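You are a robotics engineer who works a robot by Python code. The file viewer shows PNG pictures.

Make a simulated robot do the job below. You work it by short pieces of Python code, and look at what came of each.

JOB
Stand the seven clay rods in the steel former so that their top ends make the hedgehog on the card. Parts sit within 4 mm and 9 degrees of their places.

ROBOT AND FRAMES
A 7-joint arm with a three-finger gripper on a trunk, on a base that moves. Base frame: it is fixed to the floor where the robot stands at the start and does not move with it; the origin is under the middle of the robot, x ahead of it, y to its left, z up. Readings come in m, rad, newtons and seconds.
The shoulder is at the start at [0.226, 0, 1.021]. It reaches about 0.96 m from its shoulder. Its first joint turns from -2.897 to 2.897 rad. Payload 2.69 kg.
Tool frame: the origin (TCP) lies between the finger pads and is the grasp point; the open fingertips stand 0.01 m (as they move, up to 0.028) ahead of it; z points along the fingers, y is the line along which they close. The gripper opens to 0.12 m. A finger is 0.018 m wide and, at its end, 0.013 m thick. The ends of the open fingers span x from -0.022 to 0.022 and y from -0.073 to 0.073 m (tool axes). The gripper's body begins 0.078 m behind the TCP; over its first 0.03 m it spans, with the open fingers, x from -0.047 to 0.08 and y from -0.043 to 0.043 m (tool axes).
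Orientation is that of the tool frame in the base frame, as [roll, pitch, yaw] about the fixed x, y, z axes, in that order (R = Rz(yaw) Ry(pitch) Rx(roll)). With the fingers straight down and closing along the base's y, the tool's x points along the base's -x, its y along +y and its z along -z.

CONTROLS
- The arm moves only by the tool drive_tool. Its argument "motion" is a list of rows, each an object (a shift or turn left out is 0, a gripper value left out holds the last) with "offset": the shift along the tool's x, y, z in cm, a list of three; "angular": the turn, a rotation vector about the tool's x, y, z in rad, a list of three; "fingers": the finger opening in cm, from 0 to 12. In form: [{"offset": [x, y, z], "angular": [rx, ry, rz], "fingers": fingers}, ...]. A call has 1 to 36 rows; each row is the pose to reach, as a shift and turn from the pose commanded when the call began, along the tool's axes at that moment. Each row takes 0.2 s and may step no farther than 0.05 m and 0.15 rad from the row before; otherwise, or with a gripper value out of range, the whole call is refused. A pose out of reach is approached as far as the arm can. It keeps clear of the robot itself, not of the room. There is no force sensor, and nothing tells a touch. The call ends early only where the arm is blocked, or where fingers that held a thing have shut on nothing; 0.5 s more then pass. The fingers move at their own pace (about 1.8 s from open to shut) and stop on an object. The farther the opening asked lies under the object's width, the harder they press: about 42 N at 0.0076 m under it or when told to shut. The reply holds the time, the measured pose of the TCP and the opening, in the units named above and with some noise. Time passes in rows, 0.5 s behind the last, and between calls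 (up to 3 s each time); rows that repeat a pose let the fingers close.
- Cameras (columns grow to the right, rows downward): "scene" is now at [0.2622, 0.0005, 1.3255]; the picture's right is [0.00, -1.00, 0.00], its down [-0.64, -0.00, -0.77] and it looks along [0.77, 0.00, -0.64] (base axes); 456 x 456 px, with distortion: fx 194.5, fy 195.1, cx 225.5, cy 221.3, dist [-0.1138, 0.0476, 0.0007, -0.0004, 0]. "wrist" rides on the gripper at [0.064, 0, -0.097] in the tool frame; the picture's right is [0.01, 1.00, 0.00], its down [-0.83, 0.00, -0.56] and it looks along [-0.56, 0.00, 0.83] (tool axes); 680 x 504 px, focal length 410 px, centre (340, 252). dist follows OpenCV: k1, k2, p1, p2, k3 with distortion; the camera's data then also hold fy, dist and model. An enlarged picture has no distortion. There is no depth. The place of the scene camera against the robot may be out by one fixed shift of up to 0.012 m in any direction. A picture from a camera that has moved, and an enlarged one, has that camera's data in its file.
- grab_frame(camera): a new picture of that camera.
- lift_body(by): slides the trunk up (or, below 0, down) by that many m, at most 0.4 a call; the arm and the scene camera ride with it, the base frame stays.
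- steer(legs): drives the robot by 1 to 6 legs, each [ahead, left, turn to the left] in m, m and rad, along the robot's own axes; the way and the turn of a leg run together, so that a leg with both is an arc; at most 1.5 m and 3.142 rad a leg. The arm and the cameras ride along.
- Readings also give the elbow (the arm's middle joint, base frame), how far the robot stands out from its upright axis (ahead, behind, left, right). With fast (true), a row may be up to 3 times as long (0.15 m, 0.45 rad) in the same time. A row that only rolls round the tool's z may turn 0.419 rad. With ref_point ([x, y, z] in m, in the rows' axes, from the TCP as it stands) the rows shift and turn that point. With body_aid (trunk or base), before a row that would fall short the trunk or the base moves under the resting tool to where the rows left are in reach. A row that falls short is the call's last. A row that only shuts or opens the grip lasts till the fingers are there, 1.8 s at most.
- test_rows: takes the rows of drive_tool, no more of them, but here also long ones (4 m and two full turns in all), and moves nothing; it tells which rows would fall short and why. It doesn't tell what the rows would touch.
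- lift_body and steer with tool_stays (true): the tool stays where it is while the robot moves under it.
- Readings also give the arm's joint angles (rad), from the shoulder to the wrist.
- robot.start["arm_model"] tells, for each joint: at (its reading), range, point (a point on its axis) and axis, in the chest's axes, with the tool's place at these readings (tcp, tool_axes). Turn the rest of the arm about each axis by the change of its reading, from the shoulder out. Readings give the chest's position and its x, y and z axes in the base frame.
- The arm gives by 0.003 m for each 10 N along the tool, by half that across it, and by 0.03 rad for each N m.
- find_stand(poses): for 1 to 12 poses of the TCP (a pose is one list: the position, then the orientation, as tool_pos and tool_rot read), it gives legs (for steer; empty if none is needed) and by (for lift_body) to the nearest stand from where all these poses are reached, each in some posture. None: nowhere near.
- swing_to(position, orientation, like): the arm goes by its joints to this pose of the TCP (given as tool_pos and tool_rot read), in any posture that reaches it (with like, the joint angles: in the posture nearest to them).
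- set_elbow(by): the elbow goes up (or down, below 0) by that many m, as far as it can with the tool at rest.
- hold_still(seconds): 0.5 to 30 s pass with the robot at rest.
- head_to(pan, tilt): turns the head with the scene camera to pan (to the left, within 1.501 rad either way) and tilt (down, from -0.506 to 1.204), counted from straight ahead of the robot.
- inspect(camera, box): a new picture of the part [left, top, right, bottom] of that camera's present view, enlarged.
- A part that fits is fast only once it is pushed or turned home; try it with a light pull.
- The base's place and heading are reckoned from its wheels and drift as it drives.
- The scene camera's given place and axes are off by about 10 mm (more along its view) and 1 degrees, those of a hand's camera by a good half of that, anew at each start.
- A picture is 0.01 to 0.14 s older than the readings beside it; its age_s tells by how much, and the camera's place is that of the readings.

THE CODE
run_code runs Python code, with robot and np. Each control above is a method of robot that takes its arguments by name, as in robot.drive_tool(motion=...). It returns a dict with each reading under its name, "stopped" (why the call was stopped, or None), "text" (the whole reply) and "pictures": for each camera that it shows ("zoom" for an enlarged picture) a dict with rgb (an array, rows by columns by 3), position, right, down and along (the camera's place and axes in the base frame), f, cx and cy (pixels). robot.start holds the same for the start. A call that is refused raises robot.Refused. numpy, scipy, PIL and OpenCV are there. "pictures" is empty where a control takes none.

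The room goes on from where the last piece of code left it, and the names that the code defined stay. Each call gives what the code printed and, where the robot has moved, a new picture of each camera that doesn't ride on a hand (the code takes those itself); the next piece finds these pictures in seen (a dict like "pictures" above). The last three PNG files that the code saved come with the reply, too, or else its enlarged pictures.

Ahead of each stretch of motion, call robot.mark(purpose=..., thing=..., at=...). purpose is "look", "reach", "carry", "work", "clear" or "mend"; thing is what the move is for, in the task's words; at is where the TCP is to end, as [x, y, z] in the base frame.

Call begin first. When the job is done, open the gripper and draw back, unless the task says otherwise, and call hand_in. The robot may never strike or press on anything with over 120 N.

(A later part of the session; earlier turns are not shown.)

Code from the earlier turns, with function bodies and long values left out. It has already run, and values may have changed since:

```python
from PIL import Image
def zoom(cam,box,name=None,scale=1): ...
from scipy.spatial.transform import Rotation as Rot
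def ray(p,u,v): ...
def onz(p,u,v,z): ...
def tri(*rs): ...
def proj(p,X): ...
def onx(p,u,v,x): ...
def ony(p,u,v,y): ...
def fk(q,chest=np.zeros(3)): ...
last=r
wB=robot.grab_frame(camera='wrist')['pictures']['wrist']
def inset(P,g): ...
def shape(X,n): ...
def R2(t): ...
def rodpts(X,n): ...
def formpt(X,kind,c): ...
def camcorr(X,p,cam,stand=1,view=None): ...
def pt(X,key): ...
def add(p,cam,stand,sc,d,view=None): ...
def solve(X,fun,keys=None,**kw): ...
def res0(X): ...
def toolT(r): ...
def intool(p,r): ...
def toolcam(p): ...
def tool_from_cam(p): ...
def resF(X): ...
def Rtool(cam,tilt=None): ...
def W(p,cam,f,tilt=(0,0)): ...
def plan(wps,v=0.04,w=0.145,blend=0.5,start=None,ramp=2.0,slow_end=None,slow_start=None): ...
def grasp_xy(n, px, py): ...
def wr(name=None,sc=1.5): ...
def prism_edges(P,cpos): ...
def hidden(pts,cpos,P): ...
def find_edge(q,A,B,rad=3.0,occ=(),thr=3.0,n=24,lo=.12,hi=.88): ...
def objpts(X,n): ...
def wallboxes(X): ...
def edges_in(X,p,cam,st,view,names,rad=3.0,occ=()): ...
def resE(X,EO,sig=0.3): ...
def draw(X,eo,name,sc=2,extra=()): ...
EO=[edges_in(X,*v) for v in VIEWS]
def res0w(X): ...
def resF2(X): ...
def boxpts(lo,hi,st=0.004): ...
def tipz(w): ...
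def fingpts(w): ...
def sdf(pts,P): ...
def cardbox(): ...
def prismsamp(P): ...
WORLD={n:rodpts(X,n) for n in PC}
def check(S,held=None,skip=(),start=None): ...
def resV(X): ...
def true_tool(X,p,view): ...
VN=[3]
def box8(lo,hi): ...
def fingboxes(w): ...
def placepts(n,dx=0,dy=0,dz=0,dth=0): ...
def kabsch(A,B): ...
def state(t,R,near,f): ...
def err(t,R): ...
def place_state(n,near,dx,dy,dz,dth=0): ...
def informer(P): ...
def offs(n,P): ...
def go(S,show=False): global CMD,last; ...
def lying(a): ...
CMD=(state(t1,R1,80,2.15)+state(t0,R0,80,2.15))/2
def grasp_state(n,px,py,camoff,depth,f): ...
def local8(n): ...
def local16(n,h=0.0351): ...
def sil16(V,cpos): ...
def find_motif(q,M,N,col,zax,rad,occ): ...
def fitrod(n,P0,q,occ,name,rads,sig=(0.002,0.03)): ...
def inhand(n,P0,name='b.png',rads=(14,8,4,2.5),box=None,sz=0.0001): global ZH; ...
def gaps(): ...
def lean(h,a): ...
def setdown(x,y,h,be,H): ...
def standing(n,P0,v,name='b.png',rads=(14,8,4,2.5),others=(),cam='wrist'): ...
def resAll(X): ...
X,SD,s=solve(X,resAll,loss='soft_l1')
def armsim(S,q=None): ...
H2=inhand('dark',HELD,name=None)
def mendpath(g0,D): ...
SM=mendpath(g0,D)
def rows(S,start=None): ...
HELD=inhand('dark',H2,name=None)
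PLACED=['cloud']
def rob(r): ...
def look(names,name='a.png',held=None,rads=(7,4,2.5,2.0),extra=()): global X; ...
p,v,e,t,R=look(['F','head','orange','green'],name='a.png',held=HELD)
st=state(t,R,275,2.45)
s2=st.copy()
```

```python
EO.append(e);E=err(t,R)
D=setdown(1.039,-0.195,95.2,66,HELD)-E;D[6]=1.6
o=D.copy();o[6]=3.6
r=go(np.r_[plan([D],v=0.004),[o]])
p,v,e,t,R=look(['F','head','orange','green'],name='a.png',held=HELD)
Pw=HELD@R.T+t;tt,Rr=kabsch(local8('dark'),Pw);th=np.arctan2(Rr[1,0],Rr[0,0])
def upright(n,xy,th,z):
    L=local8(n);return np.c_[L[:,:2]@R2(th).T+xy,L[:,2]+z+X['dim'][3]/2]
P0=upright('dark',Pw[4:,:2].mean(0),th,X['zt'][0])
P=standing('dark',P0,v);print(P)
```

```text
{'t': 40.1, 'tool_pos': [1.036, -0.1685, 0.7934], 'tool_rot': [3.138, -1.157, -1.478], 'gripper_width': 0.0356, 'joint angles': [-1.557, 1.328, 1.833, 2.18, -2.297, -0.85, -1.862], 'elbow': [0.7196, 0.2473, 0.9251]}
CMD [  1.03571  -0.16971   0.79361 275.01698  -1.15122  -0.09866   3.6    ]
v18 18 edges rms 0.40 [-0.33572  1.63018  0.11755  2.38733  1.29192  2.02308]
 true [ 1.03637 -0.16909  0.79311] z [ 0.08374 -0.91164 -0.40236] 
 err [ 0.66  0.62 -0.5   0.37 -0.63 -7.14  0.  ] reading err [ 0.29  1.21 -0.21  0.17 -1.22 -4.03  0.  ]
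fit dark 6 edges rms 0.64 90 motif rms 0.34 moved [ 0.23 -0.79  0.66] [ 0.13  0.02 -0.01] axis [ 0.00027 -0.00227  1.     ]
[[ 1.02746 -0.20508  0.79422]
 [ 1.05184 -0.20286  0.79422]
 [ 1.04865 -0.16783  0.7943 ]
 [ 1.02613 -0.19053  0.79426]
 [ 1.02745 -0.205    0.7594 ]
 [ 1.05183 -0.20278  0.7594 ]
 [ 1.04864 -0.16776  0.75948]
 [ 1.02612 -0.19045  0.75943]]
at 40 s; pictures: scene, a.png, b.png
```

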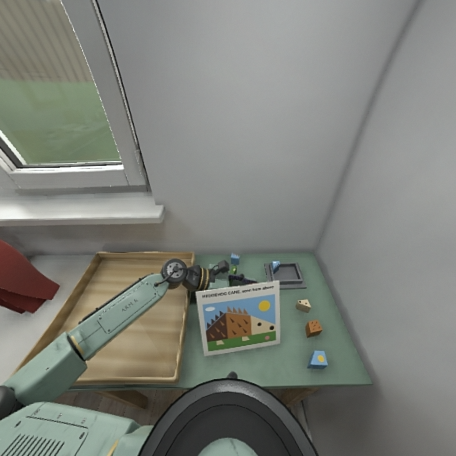

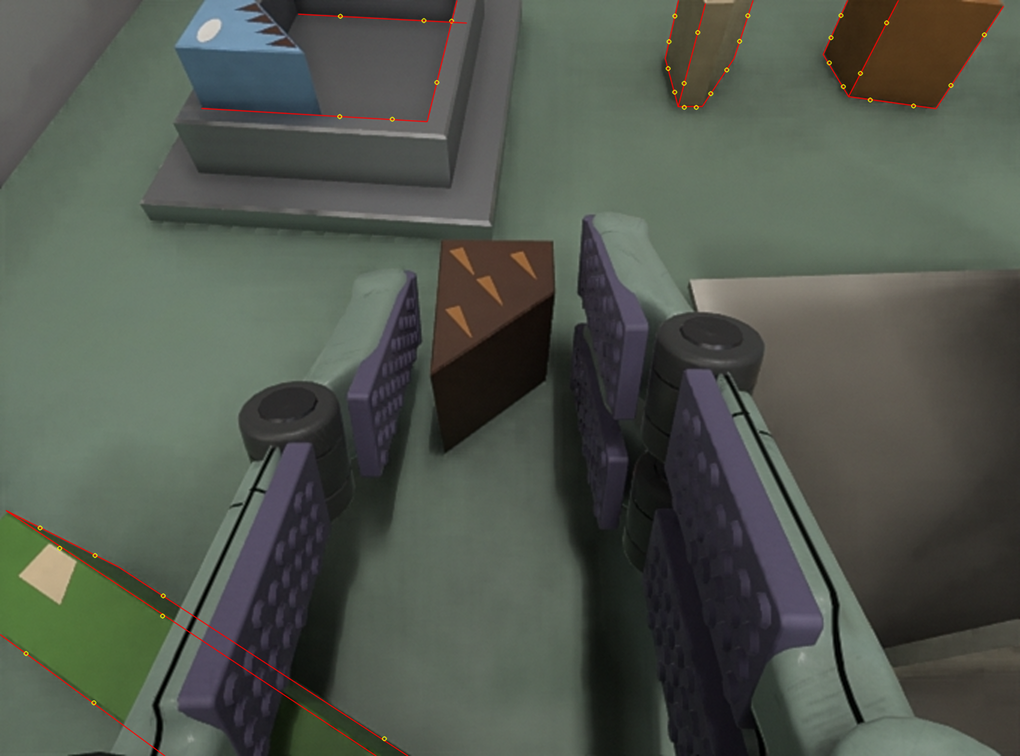

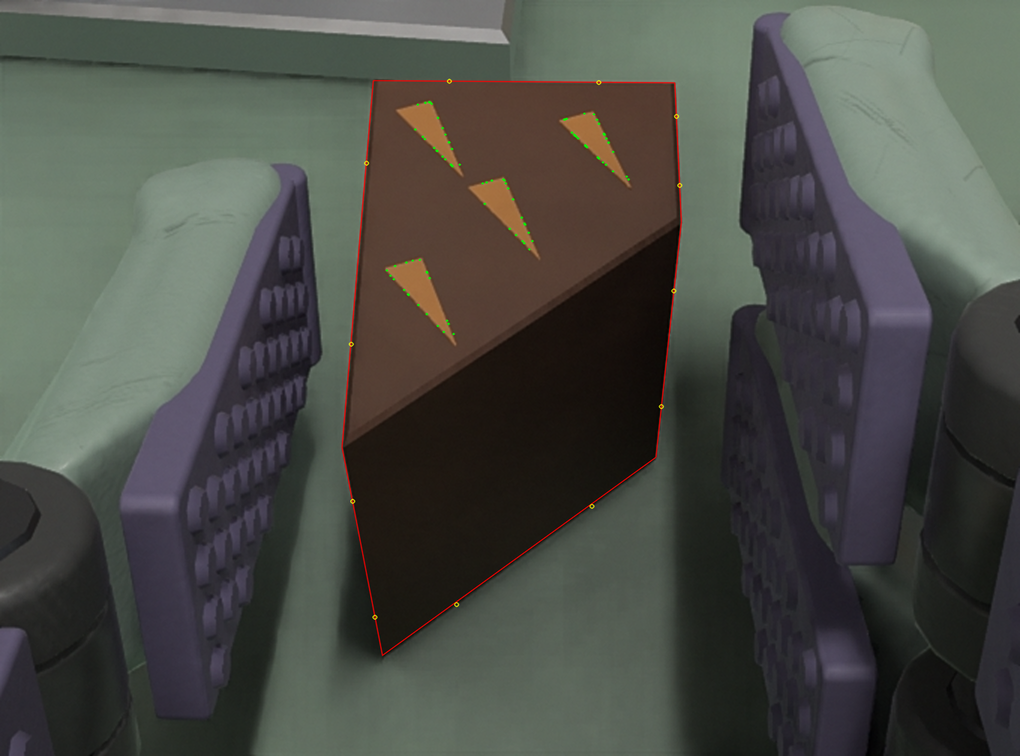

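```python
WORLD['dark']=P
def grasp_state(n,px,py,camoff,depth,f,near):
    tt,Rr=kabsch(local8(n),WORLD[n]);th=np.arctan2(Rr[1,0],Rr[0,0]);_,c=shape(X,n)
    g=tt[:2]+R2(th)@(np.array([px-42,py-32])/1000-c);ca=np.degrees(th)+camoff;ca+=360*round((near-ca)/360)
    return W([g[0],g[1],X['zt'][0]+X['dim'][3]-depth/1000+0.028],ca,f)
G=grasp_state('dark',12.5,21.3,90,14.5,3.6,90);print(G)
E=np.array([0.0008,-0.0002,0,0.2,0,-0.002,0])
hv=G-E;hv[2]+=0.024
a=CMD.copy();a[2]+=0.048;a[4:6]*=0.9
m=(a+hv)/2;m[:3]=[1.083,-0.19,0.86]
c_=hv.copy();c_[2]+=0.016
S=plan([a,m,c_,hv],blend=0.7,slow_start=0.025,slow_end=0.01);print(len(S));check(S)
print(robot.test_rows(motion=rows(S))['text']);print(armsim(S)[:,-2].min())
```

```text
[ 1.039   -0.19693  0.80775 95.20563  0.       0.       3.6    ]
29
{'hand-green': (np.float64(3.7), 0), 'hand-dark': (np.float64(4.8), 0), 'hand-cloud': (np.float64(30.0), 21), 'hand-tray': (np.float64(14.1), 0), 'hand-foot': (np.float64(20.6), 0), 'hand-table': (np.float64(2.9), 0), 'hand-card': (np.float64(15.5), 27), 'hand-former': (np.float64(23.3), 28)}
every row is in reach
0.09710544988323812
at 40 s; pictures: scene
```

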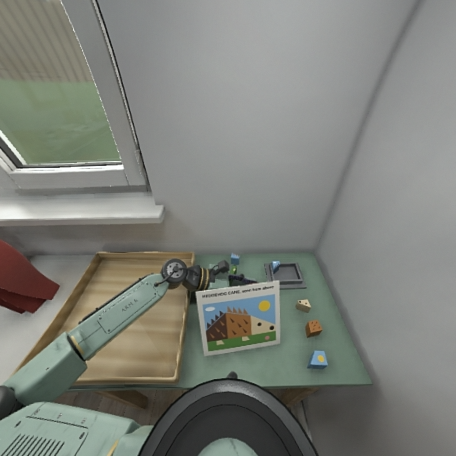

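```python
robot.mark(purpose='mend',thing='dark brown clay rod',at=[float(k) for k in hv[:3]])
r=go(S)
p,v,e,t,R=look(['F','head','orange','sun'],name='a.png',extra=[WORLD['dark']])
WORLD['dark']=standing('dark',WORLD['dark'],v,name=None);print(WORLD['dark'][:4])
```

```text
{'t': 46.4, 'tool_pos': [1.0389, -0.1953, 0.8318], 'tool_rot': [-3.141, 0.003, 1.658], 'gripper_width': 0.0356, 'joint angles': [-0.894, 1.754, 1.522, 2.239, -1.745, -1.492, 0.133], 'elbow': [0.9246, 0.1474, 1.0878]}
CMD [ 1.0382  -0.19673  0.83175 95.00563  0.       0.002    3.6    ]
v19 11 edges rms 0.12 [ 0.00825 -0.78205 -0.32233  0.45585 -0.4365   2.92188]
 true [ 1.03846 -0.19582  0.83134] z [-0.00112 -0.00413 -0.99999] 
 err [ 0.25  0.9  -0.42  0.14 -4.13 -0.88  0.  ] reading err [ 0.7   1.43  0.05 -0.01 -3.04 -1.67  0.  ]
fit dark 6 edges rms 0.16 90 motif rms 0.39 moved [0.07 0.49 0.35] [ 0.05  0.11 -0.07] axis [ 0.00221 -0.0031   0.99999]
[[ 1.02755 -0.20474  0.79423]
 [ 1.05193 -0.20255  0.79419]
 [ 1.04879 -0.16752  0.7943 ]
 [ 1.02624 -0.19019  0.79428]]
at 46 s; pictures: scene, a.png
```

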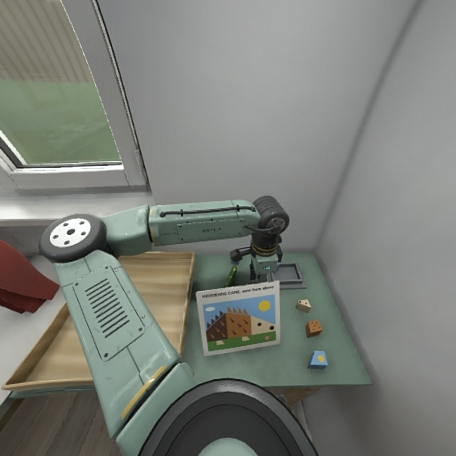

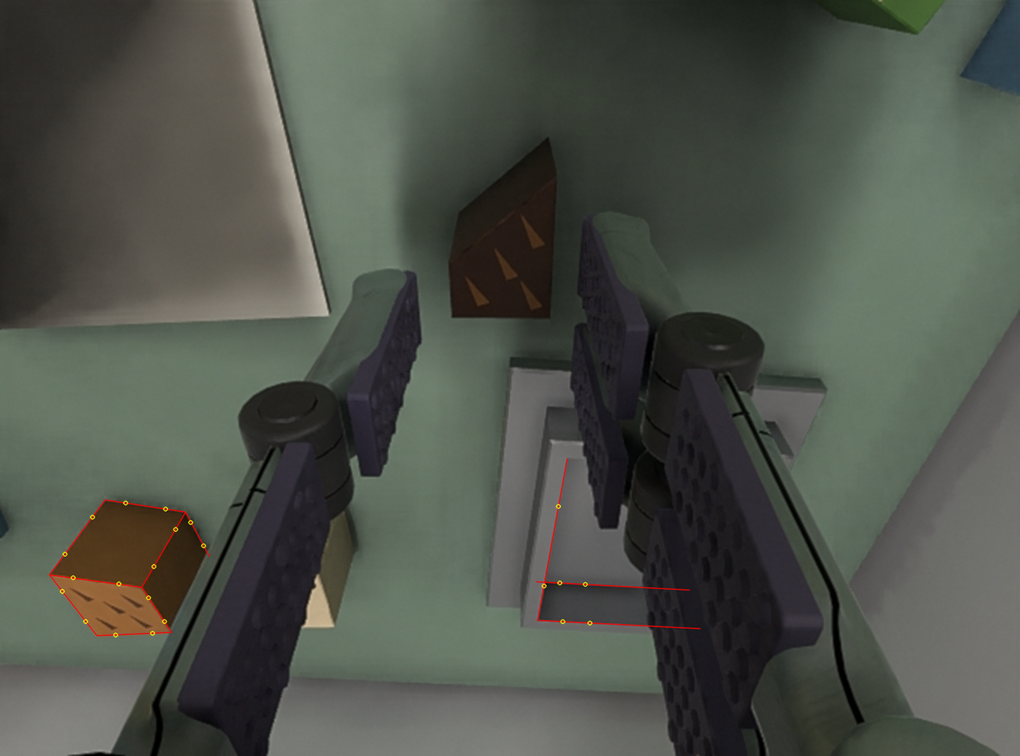

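```python
def descend_close(G,fc,thing):
    robot.mark(purpose='reach',thing=thing,at=[float(k) for k in G[:3]])
    a=G.copy();a[2]+=0.016
    S=plan([a,G],v=0.012,blend=0.3);c=G.copy();c[6]=fc
    return go(np.r_[S,[c,c]])
E=err(t,R)
G=grasp_state('dark',12.5,21.4,90,14.5,3.6,90)-E*[1,1,1,1,.8,.8,0]
r=descend_close(G,1.6,'dark brown clay rod')
p,v,e,t,R=look(['F','head','orange','sun'],name=None,extra=[WORLD['dark']])
HELD=inhand('dark',(WORLD['dark']-t)@R)
```

```text
{'t': 48.8, 'tool_pos': [1.0394, -0.197, 0.8072], 'tool_rot': [-3.141, -0.005, 1.66], 'gripper_width': 0.0246, 'joint angles': [-0.876, 1.724, 1.58, 2.239, -1.686, -1.473, 0.117], 'elbow': [0.9299, 0.1438, 1.076]}
CMD [ 1.03881 -0.19739  0.80817 94.9933   0.00331  0.00071  1.6    ]
v20 10 edges rms 0.17 [ 0.29649 -1.31386  0.53449  0.26091 -0.1574   3.76838]
 true [ 1.03943 -0.19749  0.80721] z [ 0.00012  0.00676 -0.99998] 
 err [ 0.61 -0.1  -0.96  0.21  3.45 -0.83  0.  ] reading err [ 0.59  0.39 -0.97  0.12  1.62  0.33  0.  ]
fit dark 5 edges rms 0.24 90 motif rms 0.42 moved [ 0.09  0.2  -0.67] [-0.03  0.14 -0.03] axis [ 0.00095  0.00208 -1.     ]
[[-6.51, -12.31, 12.96], [-6.52, 12.17, 13.01], [28.65, 12.19, 13.04], [8.11, -12.3, 12.97], [-6.54, -12.38, 47.78], [-6.56, 12.1, 47.83], [28.62, 12.12, 47.87], [8.07, -12.37, 47.8]]
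at 49 s; pictures: scene, b.png
```

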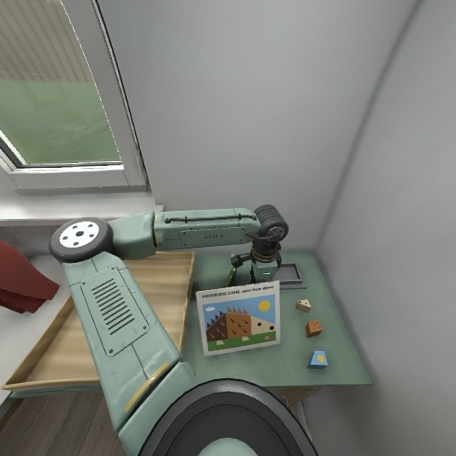

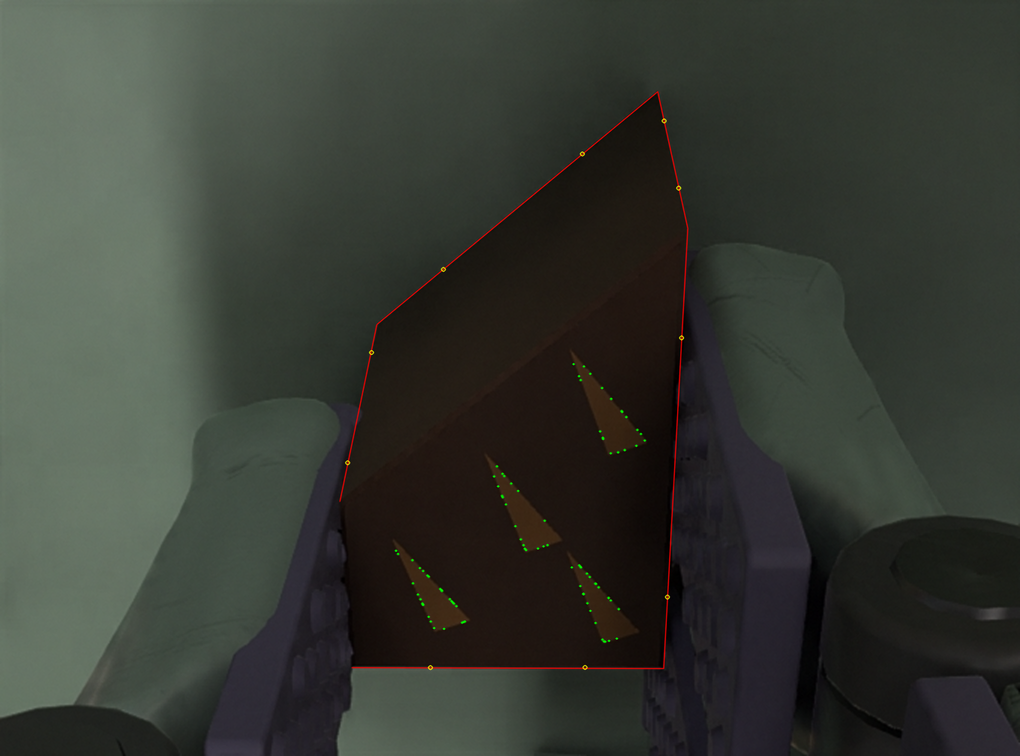

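```python
robot.mark(purpose='carry',thing='dark brown clay rod',at=[float(k) for k in place_state('dark',0,0,0,0)[:3]])
a=CMD.copy();a[2]+=0.006
r=go(plan([a],v=0.006))
H2=inhand('dark',HELD,name=None);slip=np.abs(H2-HELD).max()*1000;print('slip',slip)
assert slip<0.3
HELD=H2
E=np.array([0.0007,-0.0002,0,0.2,0,0,0])
hv=place_state('dark',0,3,-3.5,23)-E
a=CMD.copy();a[2]+=0.034;a[3]-=4
c_=hv.copy();c_[2]+=0.024
b=(a+c_)/2;b[2]=c_[2]+0.003
S=plan([a,b,c_,hv],blend=0.6,slow_start=0.025,slow_end=0.01)
Sc=S.copy();Sc[:,6]=2.45;check(Sc[1:],HELD,skip=['dark'],start=Sc[0])
print(len(S),robot.test_rows(motion=rows(S))['text'])
```

```text
{'t': 49.9, 'tool_pos': [1.04, -0.196, 0.8129], 'tool_rot': [-3.141, -0.005, 1.66], 'gripper_width': 0.0246, 'joint angles': [-0.878, 1.745, 1.567, 2.239, -1.709, -1.471, 0.12], 'elbow': [0.9317, 0.1462, 1.0809]}
CMD [ 1.03881 -0.19739  0.81417 94.9933   0.00331  0.00071  1.6    ]
fit dark 5 edges rms 0.21 90 motif rms 0.41 moved [ 0.3   0.01 -0.64] [0.02 0.02 0.01] axis [ 0.00054  0.00234 -1.     ]
[[-6.51, -12.31, 12.96], [-6.53, 12.17, 13.02], [28.64, 12.2, 13.04], [8.1, -12.3, 12.97], [-6.53, -12.39, 47.78], [-6.55, 12.09, 47.84], [28.62, 12.12, 47.86], [8.08, -12.38, 47.79]]
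slip 0.010532296255699389
{'hand-cloud': (np.float64(7.7), 15), 'hand-foot': (np.float64(27.1), 0), 'hand-plate': (np.float64(25.7), 0), 'hand-card': (np.float64(14.6), 0), 'hand-former': (np.float64(18.2), 0), 'rod-cloud': (np.float64(6.2), 13), 'rod-plate': (np.float64(23.2), 15), 'rod-table': (np.float64(12.8), 0), 'rod-former': (np.float64(5.1), 15)}
17 every row is in reach
at 50 s; pictures: scene, 133_zoom.png
```

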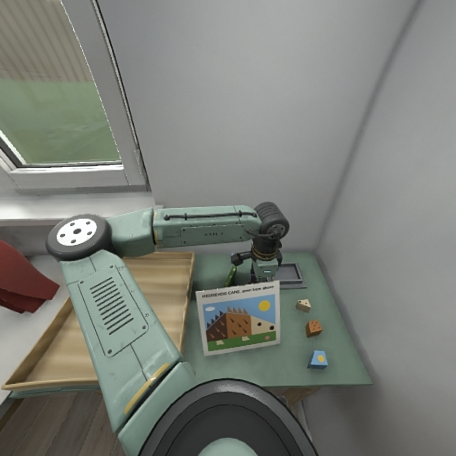

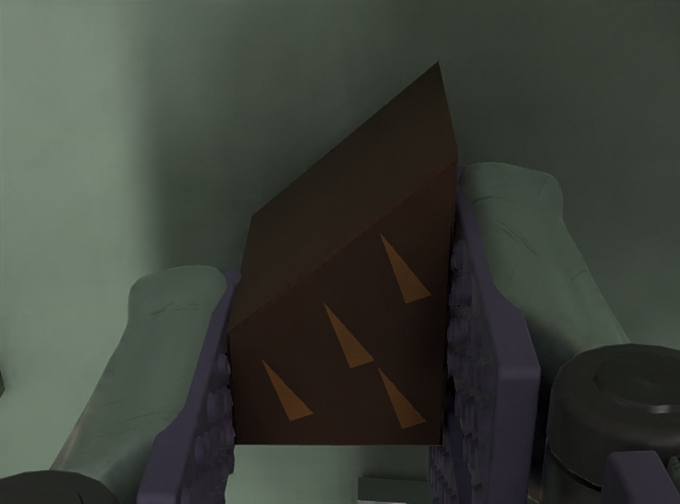

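```python
r=go(S)
HELD=inhand('dark',HELD,name=None)
p,v,e,t,R=look(['F','head','orange','sun'],held=HELD)
offs('dark',HELD@R.T+t)
WORLD['dark']=HELD@R.T+t
Pc=standing('cloud',WORLD['cloud'],v,others=['dark']);offs('cloud',Pc)
```

```text
{'t': 53.7, 'tool_pos': [1.0846, -0.2718, 0.8359], 'tool_rot': [3.141, 0.0, 0.012], 'gripper_width': 0.0246, 'joint angles': [-0.628, 1.644, 1.48, 2.014, -1.677, -1.618, 1.73], 'elbow': [0.9851, 0.0801, 1.0502]}
CMD [ 1.08204 -0.27193  0.83739  0.47459 -0.00234 -0.00057  1.6    ]
fit dark 5 edges rms 0.20 90 motif rms 0.48 moved [ 0.26  0.02 -0.57] [-0.   -0.05 -0.03] axis [ 0.00136  0.00227 -1.     ]
[[-6.51, -12.3, 12.95], [-6.52, 12.18, 13.01], [28.65, 12.19, 13.05], [8.1, -12.29, 12.97], [-6.56, -12.37, 47.78], [-6.57, 12.1, 47.83], [28.6, 12.11, 47.88], [8.05, -12.37, 47.8]]
v21 5 edges rms 0.12 [ 0.72782 -0.93852  0.45752  0.12744  0.03847  4.15258]
 true [ 1.08321 -0.2727   0.83617] z [-0.00022 -0.00239 -1.     ] 
 err [ 1.17 -0.76 -1.22  0.26 -0.06  0.79  0.  ] reading err [ 2.56  0.13 -1.49  0.21  1.74  0.57  0.  ]
dark offset from nominal: top [[3.59, -3.06, 21.79], [3.59, -3.02, 21.8], [3.53, -3.02, 21.74], [3.57, -3.06, 21.77]] 
   bottom [[3.59, -3.11, 21.79], [3.59, -3.07, 21.8], [3.54, -3.08, 21.74], [3.57, -3.11, 21.77]]
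fit cloud 5 edges rms 0.22 90 motif rms 0.34 moved [-0.45  0.03  1.11] [-0.07 -0.14 -0.01] axis [ 0.00237 -0.00088  1.     ]
cloud offset from nominal: top [[-0.72, -0.22, 0.09], [-0.75, -0.19, 0.02], [-0.76, -0.19, -0.01], [-0.76, -0.22, 0.01]] 
   bottom [[-0.75, -0.3, 0.09], [-0.78, -0.27, 0.02], [-0.8, -0.27, -0.01], [-0.8, -0.3, 0.01]]
at 54 s; pictures: scene, a.png, b.png
```

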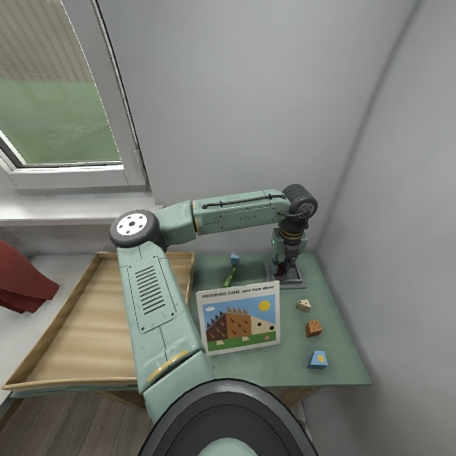

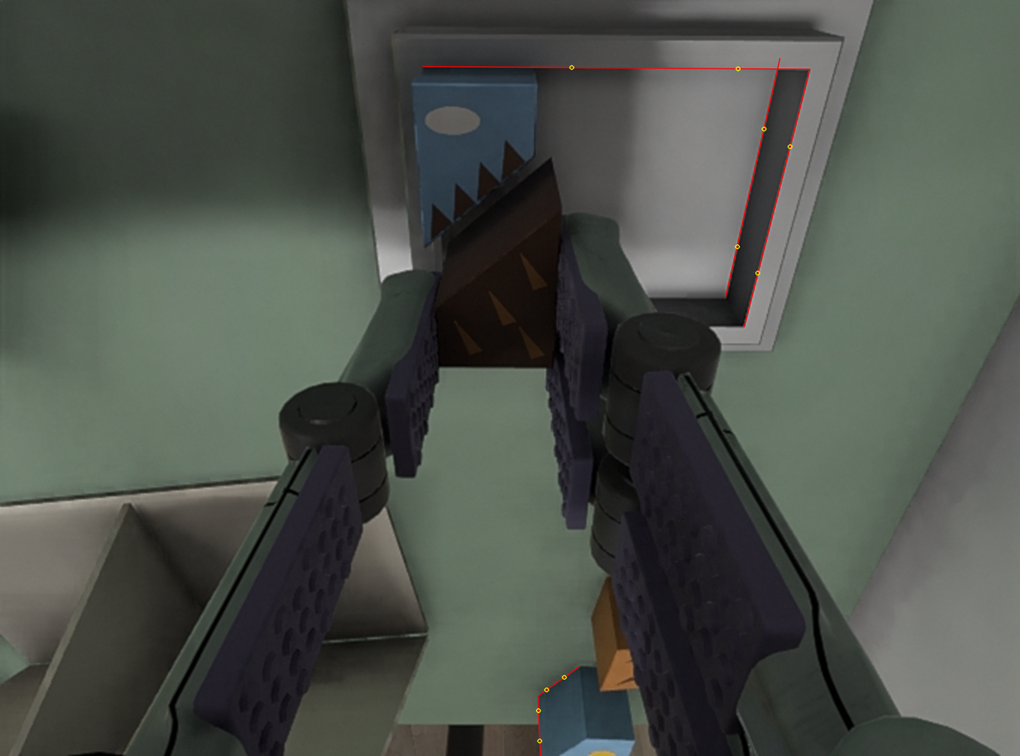

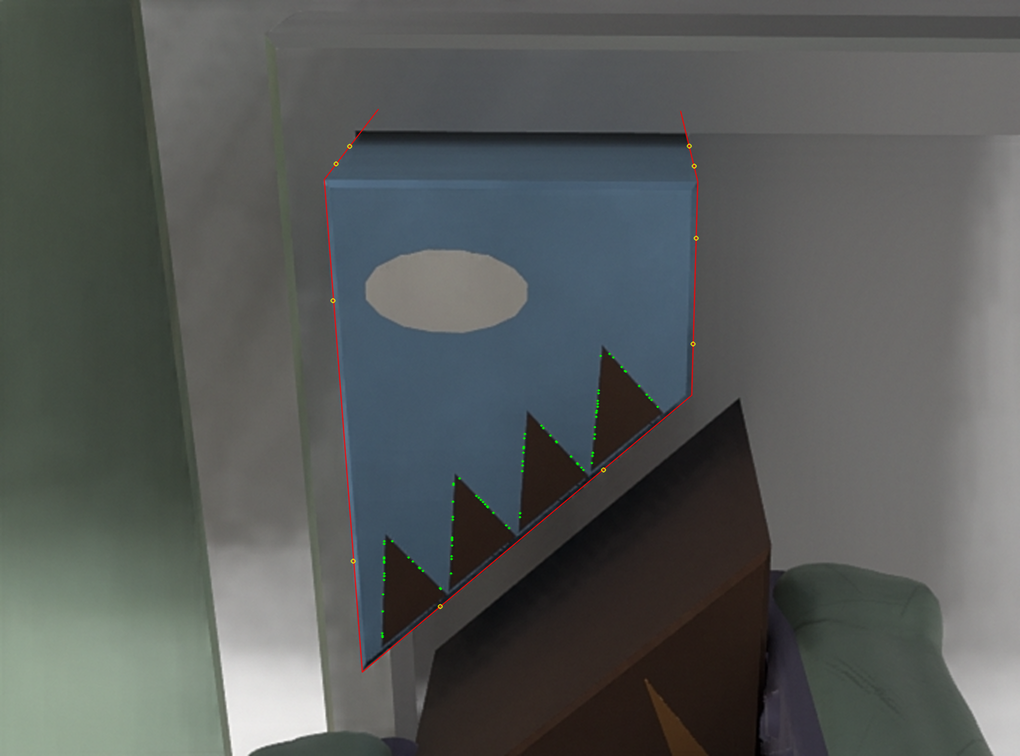

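```python
def rodobs(n,P0,q,occ,rad):
    t0,R0=kabsch(local8(n),P0);V,M,N,col=local16(n);P=V@R0.T+t0;L=[]
    for i,j in sil16(P,q['position']):
        m=find_edge(q,P[i],P[j],rad,occ,thr=1.5)
        if m is not None:L.append((i,j,m))
    return (L,)+find_motif(q,M@R0.T+t0,N@R0.T,col,R0[:,2],rad,occ)
def rodres(V,M,q,ob):
    L,k,mu,mn=ob;U=proj(q,V);o=[np.zeros(0)]
    for i,j,m in L:
        e=(U[j]-U[i])/np.linalg.norm(U[j]-U[i]);o.append((m-U[i])@[-e[1],e[0]]/0.35)
    if len(k):o.append(((proj(q,M[k])-mu)*mn).sum(1)/0.9)
    return np.concatenate(o)
zl=zoom('wrist',[245,10,420,185]);zr=zoom('wrist',[380,10,590,240]);zs=zoom('scene',[250,240,326,316])
byv={e_[3]:e_[0] for e_ in EO if e_[0]['f']==410}
JV=[(zl,'wrist',v),(zr,'wrist',v),(p,'wrist',v),(zs,'scene','vs'),(byv['v12'],'wrist','v12'),(byv['v17'],'wrist','v17')]
Y=dict(X);Y['vs']=np.zeros(6);tt,Rr=kabsch(local8('cloud'),Pc);Y['cl']=np.r_[tt+[0,0,0.001],np.arctan2(Rr[1,0],Rr[0,0])]
def clpose(Y):return Y['cl'][:3],Rot.from_rotvec([0,0,Y['cl'][3]]).as_matrix()
V_,M_,_,_=local16('cloud')
for rad in (4,2.5):
    OB=[]
    for pp,cam,vv in JV:
        q=camcorr(Y,pp,cam,1,vv);tt,Rr=clpose(Y);Pcl=local8('cloud')@Rr.T+tt
        t_,R_=true_tool(Y,pp,vv) if cam=='wrist' else (t,R)
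        occ=[B@R_.T+t_ for B in fingboxes(0.0323 if vv=='v12' else 0.0245)]+([HELD@R.T+t] if vv in(v,'vs') else [])
        OB.append((rodobs('cloud',Pcl,q,occ+wallboxes(Y),rad),edges_in(Y,pp,cam,1,vv,['F'],rad,occ+[Pcl])))
    def rj(Y):
        tt,Rr=clpose(Y);o=[]
        for (pp,cam,vv),(ob,eo) in zip(JV,OB):
            o.append(rodres(V_@Rr.T+tt,M_@Rr.T+tt,camcorr(Y,pp,cam,1,vv),ob))
            if eo[4]:o.append(resE(Y,[eo],0.25))
        return np.r_[rob(np.concatenate(o)),np.concatenate([np.r_[Y[k][:3]/0.001,(Y[k][3:]-[0,0,0.003*(k!='vs')])/0.002] for k in (v,'vs','v12','v17')]),(Y['fdim'][2:4]-X['fdim'][2:4])*1e4]
    Y,SD,s=solve(Y,rj,keys=['cl','fdim',v,'vs','v12','v17'])
    print([(len(ob[0]),len(ob[1]),len(eo[4])) for ob,eo in OB],np.sqrt(np.mean(s.fun**2)))
for k in SD:print(k,Y[k],SD[k])
tt,Rr=clpose(Y);offs('cloud',local8('cloud')@Rr.T+tt)
Image.fromarray(zs['rgb']).resize((1140,1140),Image.LANCZOS).save('a.png')
```

```text
[(4, 90, 1), (3, 25, 3), (4, 90, 3), (1, 0, 4), (5, 89, 6), (5, 90, 3)] 0.3895025459380325
[(5, 90, 1), (3, 27, 3), (5, 90, 3), (1, 0, 4), (5, 90, 6), (5, 90, 3)] 0.3514411782638994
cl [ 1.11719 -0.26813  0.78509 -1.5582 ] [0.00005 0.00006 0.00058 0.00122]
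fdim [0.08449 0.06459 0.0059  0.01937 0.00742 0.02517] [0.00011 0.0001  0.0001  0.0001  0.00061 0.0006 ]
v21 [ 0.00068 -0.00108  0.00035  0.00022 -0.0001   0.00366] [0.00023 0.00019 0.00058 0.00113 0.00153 0.00066]
vs [ 0.00026 -0.00002 -0.00023  0.00006 -0.00013 -0.0002 ] [0.0008  0.00076 0.00085 0.00137 0.00129 0.0015 ]
v12 [-0.00075 -0.00099  0.00035 -0.00047  0.00121  0.00184] [0.00025 0.00026 0.00057 0.00153 0.00158 0.00114]
v17 [ 0.00029 -0.00063 -0.00047 -0.00083  0.00119  0.00275] [0.00037 0.00036 0.00061 0.00137 0.00173 0.00164]
cloud offset from nominal: top [[-0.56, 0.0, 1.1], [-0.59, 0.04, 1.1], [-0.61, 0.04, 1.1], [-0.61, 0.0, 1.1]] 
   bottom [[-0.56, 0.0, 1.1], [-0.59, 0.04, 1.1], [-0.61, 0.04, 1.1], [-0.61, 0.0, 1.1]]
at 54 s; pictures: a.png
```

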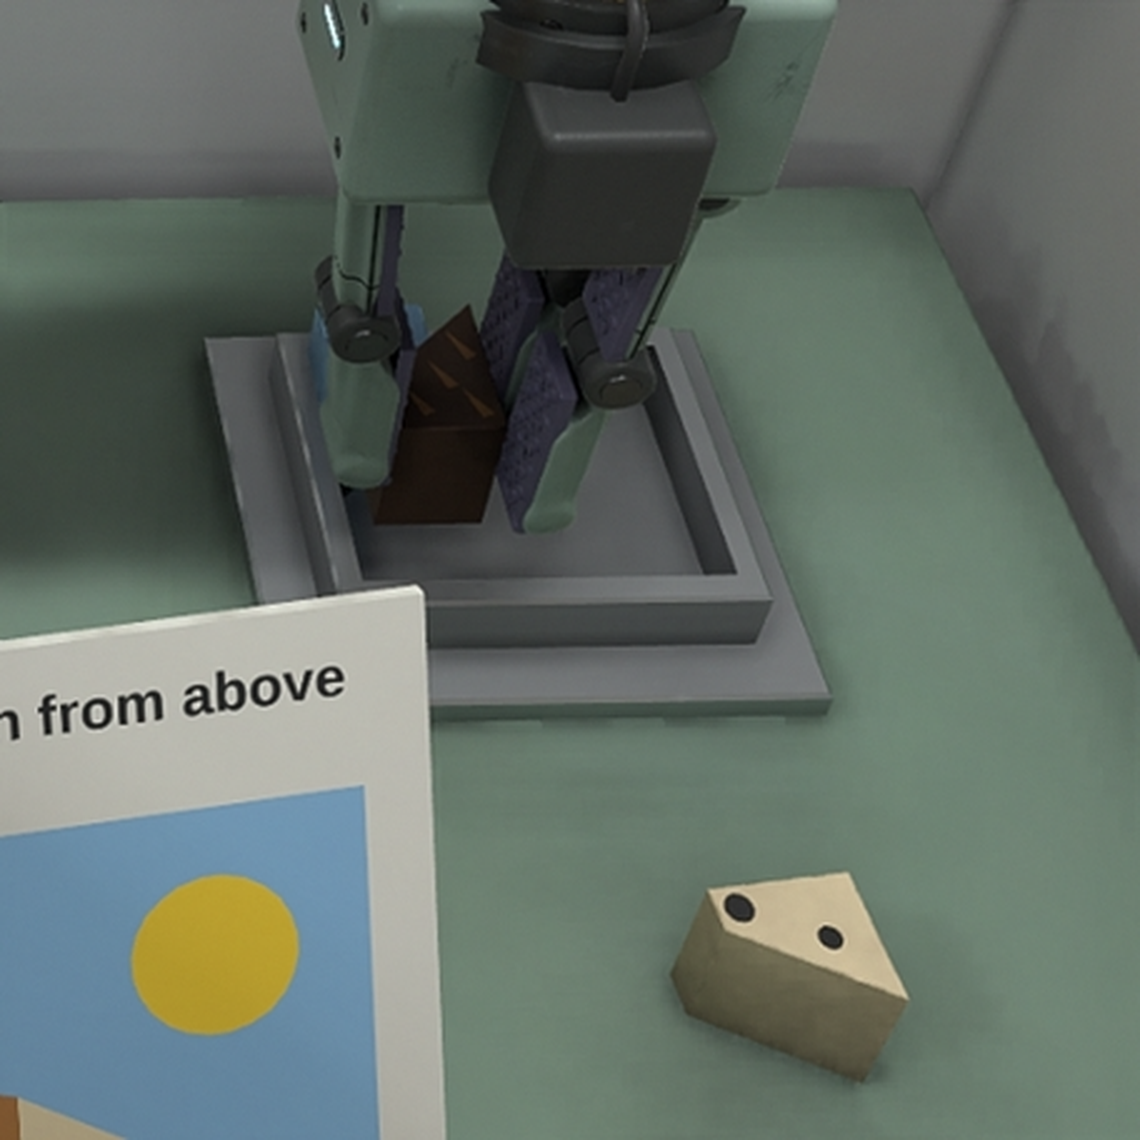

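```python
ZF=1.1;ZTAB=0.0004
def placepts(n,dx=0,dy=0,dz=0,dth=0):
    P,c=shape(X,n);x,y,th=X['former'];Q=(P@R2(dth).T+c+np.array([dx,dy])/1000)@R2(th).T+[x,y];z=X['zt'][0]+X['fdim'][4]+(dz+ZF)/1000
    return np.r_[np.c_[Q,np.full(4,z+X['dim'][3])],np.c_[Q,np.full(4,z)]]
WORLD['cloud']=placepts('cloud',-0.58,0,0,0.0015)
qc=camcorr(X,toolcam(wB),'wrist')['position'];d_=HELD.mean(0)-qc;HELD=HELD-d_*ZTAB/d_[2]
offs('dark',HELD@R.T+t);E=err(t,R)
S=plan([place_state('dark',0,1.5,-1.8,12)-E,place_state('dark',0,-0.2,-1.0,2.0)-E,place_state('dark',0,-0.55,0.9,0.4)-E],v=0.007,blend=0.25,slow_end=0.002)
print(S)
r=go(S)
HELD=inhand('dark',HELD,name=None)
p,v,e,t,R=look(['F','head','orange','sun'],held=HELD,name=None)
offs('dark',HELD@R.T+t)
WORLD['dark']=HELD@R.T+t
WORLD['cloud']=standing('cloud',WORLD['cloud'],v,others=['dark']);offs('cloud',WORLD['cloud'])
```

```text
dark offset from nominal: top [[3.59, -2.87, 21.09], [3.59, -2.83, 21.1], [3.54, -2.83, 21.04], [3.57, -2.87, 21.07]] 
   bottom [[3.6, -2.92, 21.09], [3.6, -2.89, 21.1], [3.54, -2.89, 21.04], [3.58, -2.92, 21.07]]
[[ 1.08219 -0.27162  0.83602  0.46085 -0.00232 -0.00082  1.6    ]
 [ 1.08264 -0.27067  0.8319   0.41974 -0.00226 -0.00154  1.6    ]
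 [ 1.08319 -0.26952  0.82639  0.38477 -0.0022  -0.00216  1.6    ]
 [ 1.08364 -0.26857  0.82086  0.38365 -0.0022  -0.00218  1.6    ]
 [ 1.0845  -0.268    0.81776  0.38365 -0.0022  -0.00218  1.6    ]
 [ 1.08541 -0.26782  0.81697  0.38365 -0.0022  -0.00218  1.6    ]
 [ 1.08572 -0.26776  0.81671  0.38365 -0.0022  -0.00218  1.6    ]]
{'t': 55.5, 'tool_pos': [1.0872, -0.2674, 0.8156], 'tool_rot': [3.141, 0.0, 0.012], 'gripper_width': 0.0246, 'joint angles': [-0.639, 1.627, 1.524, 2.016, -1.642, -1.587, 1.744], 'elbow': [0.9883, 0.0813, 1.0424]}
CMD [ 1.08572 -0.26776  0.81671  0.38365 -0.0022  -0.00218  1.6    ]
fit dark 2 edges rms 0.13 90 motif rms 0.48 moved [-0.15  0.04 -0.1 ] [-0.09 -0.56  0.01] axis [ 0.01108  0.00079 -0.99994]
[[-6.35, -12.28, 12.45], [-6.36, 12.2, 12.47], [28.81, 12.22, 12.86], [8.27, -12.27, 12.61], [-6.73, -12.3, 47.27], [-6.75, 12.18, 47.29], [28.43, 12.19, 47.68], [7.88, -12.3, 47.43]]
v22 5 edges rms 0.10 [ 0.84604 -0.71824  0.89604 -0.26568  1.009    3.1579 ]
 true [ 1.08676 -0.26837  0.81576] z [-0.00091 -0.00112 -1.     ] 
 err [ 1.04 -0.61 -0.95  0.37  1.08  3.09  0.  ] reading err [ 1.48  0.36 -1.11  0.3   1.61  2.17  0.  ]
dark offset from nominal: top [[-0.7, 0.7, 0.8], [-0.7, 0.74, 0.81], [-0.75, 0.73, 0.38], [-0.72, 0.7, 0.62]] 
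   bottom [[-0.69, 0.28, 0.8], [-0.69, 0.32, 0.81], [-0.74, 0.32, 0.39], [-0.71, 0.28, 0.62]]
fit cloud 5 edges rms 0.43 90 motif rms 0.36 moved [0.63 0.01 0.15] [ 0.05 -0.01 -0.31] axis [-0.00014 -0.00085  1.     ]
cloud offset from nominal: top [[-0.66, 0.64, 0.01], [-0.58, 0.54, -0.01], [-0.52, 0.54, -0.01], [-0.52, 0.64, 0.01]] 
   bottom [[-0.69, 0.64, 0.01], [-0.61, 0.55, -0.01], [-0.55, 0.55, -0.01], [-0.55, 0.64, 0.01]]
at 55 s; pictures: scene, b.png
```

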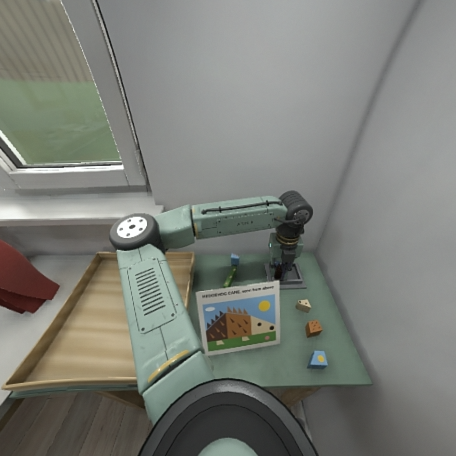

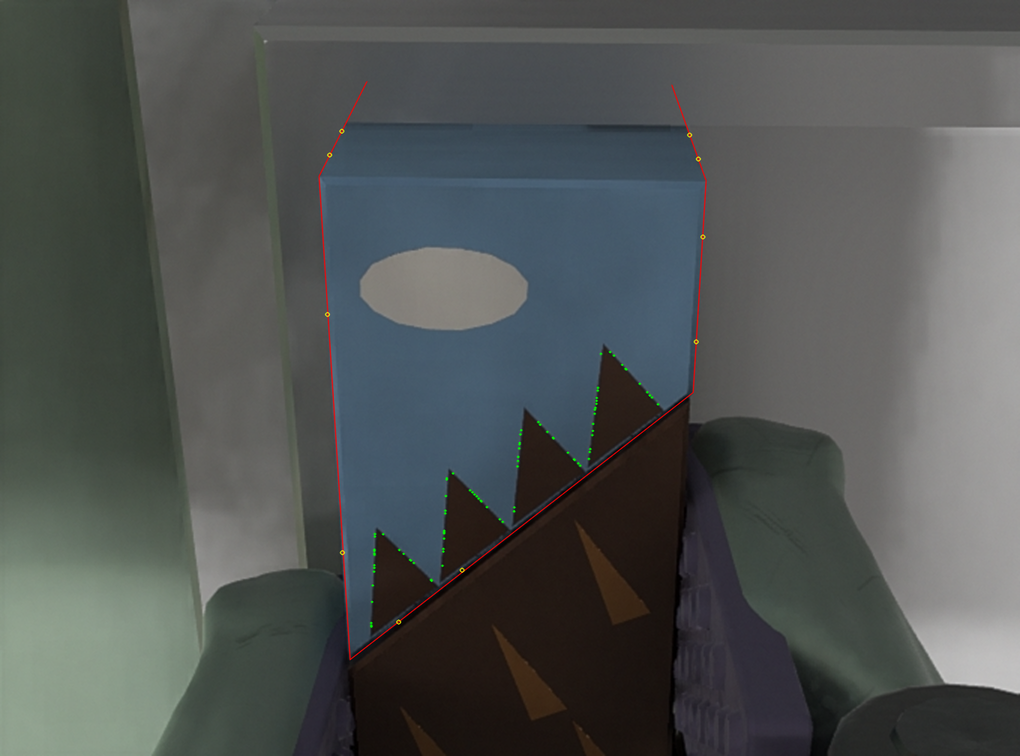

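```python
def release(f,thing,up=0.026,dz=0):
    o=CMD.copy();o[6]=f;a=o.copy();a[2]+=up
    robot.mark(purpose='clear',thing=thing,at=[float(k) for k in a[:3]])
    return go(np.r_[[o],plan([a],start=o,v=0.025)])
r=release(3.3,'dark brown clay rod')
PLACED.append('dark');WORLD['dark']=placepts('dark',-0.6,0.7)
p,v,e,t,R=look(['F','head','orange','sun'],name=None)
WORLD['dark']=standing('dark',WORLD['dark'],v,others=['cloud']);offs('dark',WORLD['dark'])
for n in ('sun','head','orange','green','mid'):WORLD[n]=rodpts(X,n)+[0,0,ZTAB]
G=grasp_state('sun',69,51,-90,14,4.0,90);print(G)
E=np.array([0.0005,0,0,0.2,0,0,0]);hv=G-E;hv[2]+=0.025
a=CMD.copy();a[:3]+=[-0.015,-0.012,0.008];a[3]+=6
c_=hv.copy();c_[2]+=0.012;c_[0]+=0.012;c_[1]-=0.003
b=(a+c_)/2;b[1]=-0.335;b[2]=0.853
S=plan([a,b,c_,hv],blend=0.8,slow_end=0.01);check(np.r_[S,[G]]);print(len(S))
print(robot.test_rows(motion=rows(np.r_[S,[G]]))['text']);print(np.round(armsim(np.r_[S,[G]])[::3],2),np.round(armsim(np.r_[S,[G]])[-1],3))
```

```text
{'t': 56.8, 'tool_pos': [1.0879, -0.2681, 0.8425], 'tool_rot': [3.139, 0.0, 0.012], 'gripper_width': 0.0326, 'joint angles': [-0.639, 1.651, 1.47, 2.007, -1.688, -1.625, 1.745], 'elbow': [0.985, 0.0813, 1.0521]}
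CMD [ 1.08572 -0.26776  0.84271  0.38365 -0.0022  -0.00218  3.3    ]
v23 8 edges rms 0.28 [-0.15085 -2.0933   0.1689  -0.26792 -0.52609  2.73258]
 true [ 1.08659 -0.26812  0.84225] z [ 0.00031 -0.00284 -1.     ] 
 err [ 0.87 -0.36 -0.46  0.38 -0.63  1.87  0.  ] reading err [ 2.18 -0.34 -0.21  0.3  -0.39  2.15  0.  ]
fit dark 3 edges rms 0.31 90 motif rms 0.43 moved [-0.04  0.1   0.09] [-0.01  0.04  0.03] axis [0.00075 0.0001  1.     ]
dark offset from nominal: top [[-0.7, 0.63, 0.01], [-0.7, 0.64, 0.01], [-0.71, 0.64, -0.02], [-0.7, 0.63, -0.0]] 
   bottom [[-0.69, 0.61, 0.01], [-0.69, 0.62, 0.01], [-0.71, 0.62, -0.02], [-0.7, 0.61, -0.0]]
[ 0.83921 -0.3237   0.80825 86.02179  0.       0.       4.     ]
{'hand-dark': (np.float64(12.3), 0), 'hand-orange': (np.float64(15.6), 13), 'hand-head': (np.float64(27.0), 9), 'hand-cloud': (np.float64(12.3), 0), 'hand-sun': (np.float64(4.9), 15), 'hand-table': (np.float64(21.3), 15), 'hand-card': (np.float64(21.7), 8)}
15
every row is in reach
[[-0.63  1.66  1.47  2.02 -1.69 -1.62  1.69  0.99  0.08  1.06  0.15  1.02]
 [-0.57  1.7   1.45  2.14 -1.74 -1.6   1.14  1.    0.06  1.07  0.15  1.02]
 [-0.48  1.75  1.45  2.26 -1.78 -1.55  0.53  1.01  0.03  1.09  0.16  1.02]
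 [-0.44  1.8   1.45  2.41 -1.82 -1.48 -0.05  1.01  0.01  1.11  0.17  1.02]
 [-0.39  1.85  1.46  2.52 -1.82 -1.41 -0.49  1.01 -0.01  1.12  0.18  1.02]
 [-0.36  1.83  1.56  2.55 -1.72 -1.36 -0.55  1.02 -0.02  1.11  0.16  1.02]] [-0.359  1.827  1.562  2.553 -1.722 -1.363 -0.547  1.015 -0.015  1.113  0.161  1.021]
at 57 s; pictures: scene, b.png
```

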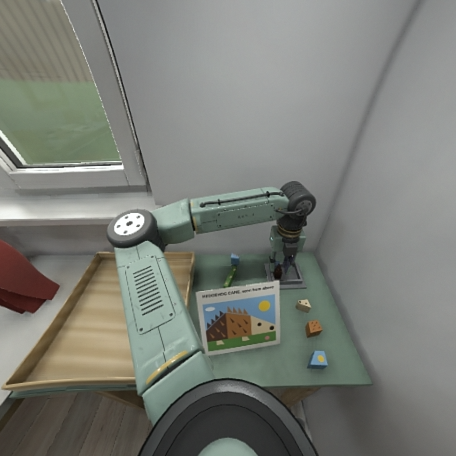

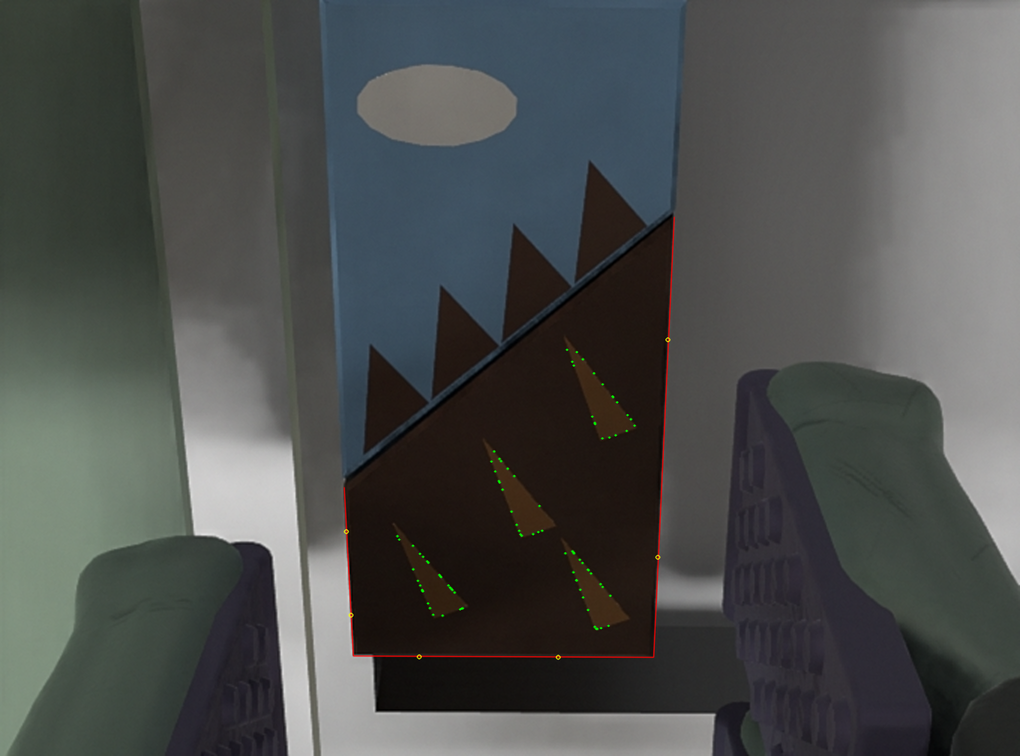

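```python
robot.mark(purpose='reach',thing='sky clay rod with the sun',at=[float(k) for k in G[:3]])
r=go(S,show=True)
p,v,e,t,R=look(['sun','orange','head'],name='a.png')
P=standing('sun',WORLD['sun'],v);print((P-WORLD['sun'])*1000);WORLD['sun']=P
```

```text
t: 60.3
tool_pos: [0.8404, -0.3252, 0.8332]
tool_rot: [-3.14, 0.003, 1.498]
gripper_width: 0.0384
joint angles: [-0.384, 1.857, 1.477, 2.539, -1.812, -1.386, -0.511]
elbow: [1.0106, -0.0113, 1.1258]
joints allow a turn about the tool's z of: [3.491, -2.443]
trunk travel left (down, up): [-0.597, 0.016]
robot x, y, heading: [0.4518, -0.0993, -0.007]
stands out: [0.634, 0.306, 0.306, 0.306]
chest position: [0.5761, -0.1008, 1.0208]
chest axes: [[1.0, -0.0084, 0.0], [0.0084, 1.0, 0.0], [0.0, 0.0, 1.0]]
head pan, tilt: [0.005, 0.691]
CMD [ 0.83871 -0.3237   0.83325 85.82179  0.       0.       4.     ]
v24 16 edges rms 0.21 [-0.05412 -1.12493  0.37414  0.47347  1.50159  3.90673]
 true [ 0.84088 -0.32565  0.83245] z [-0.00352 -0.00089 -0.99999] 
 err [ 2.16 -1.95 -0.8   0.13 -0.89  3.52  0.  ] reading err [ 1.69 -1.5  -0.05  0.01 -2.88  1.81  0.  ]
fit sun 6 edges rms 0.30 90 motif rms 0.22 moved [0.01 0.21 0.38] [ 0.02 -0.02 -0.25] axis [-0.00037 -0.00031  1.     ]
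[[ 0.00689 -0.02195  0.00742]
 [ 0.09424  0.10251  0.0032 ]
 [-0.08343  0.11526 -0.01041]
 [-0.09276 -0.0148  -0.00022]
 [ 0.01977 -0.0111   0.00742]
 [ 0.10712  0.11336  0.0032 ]
 [-0.07055  0.12611 -0.01041]
 [-0.07988 -0.00395 -0.00021]]
at 60 s; pictures: scene, a.png, b.png
```

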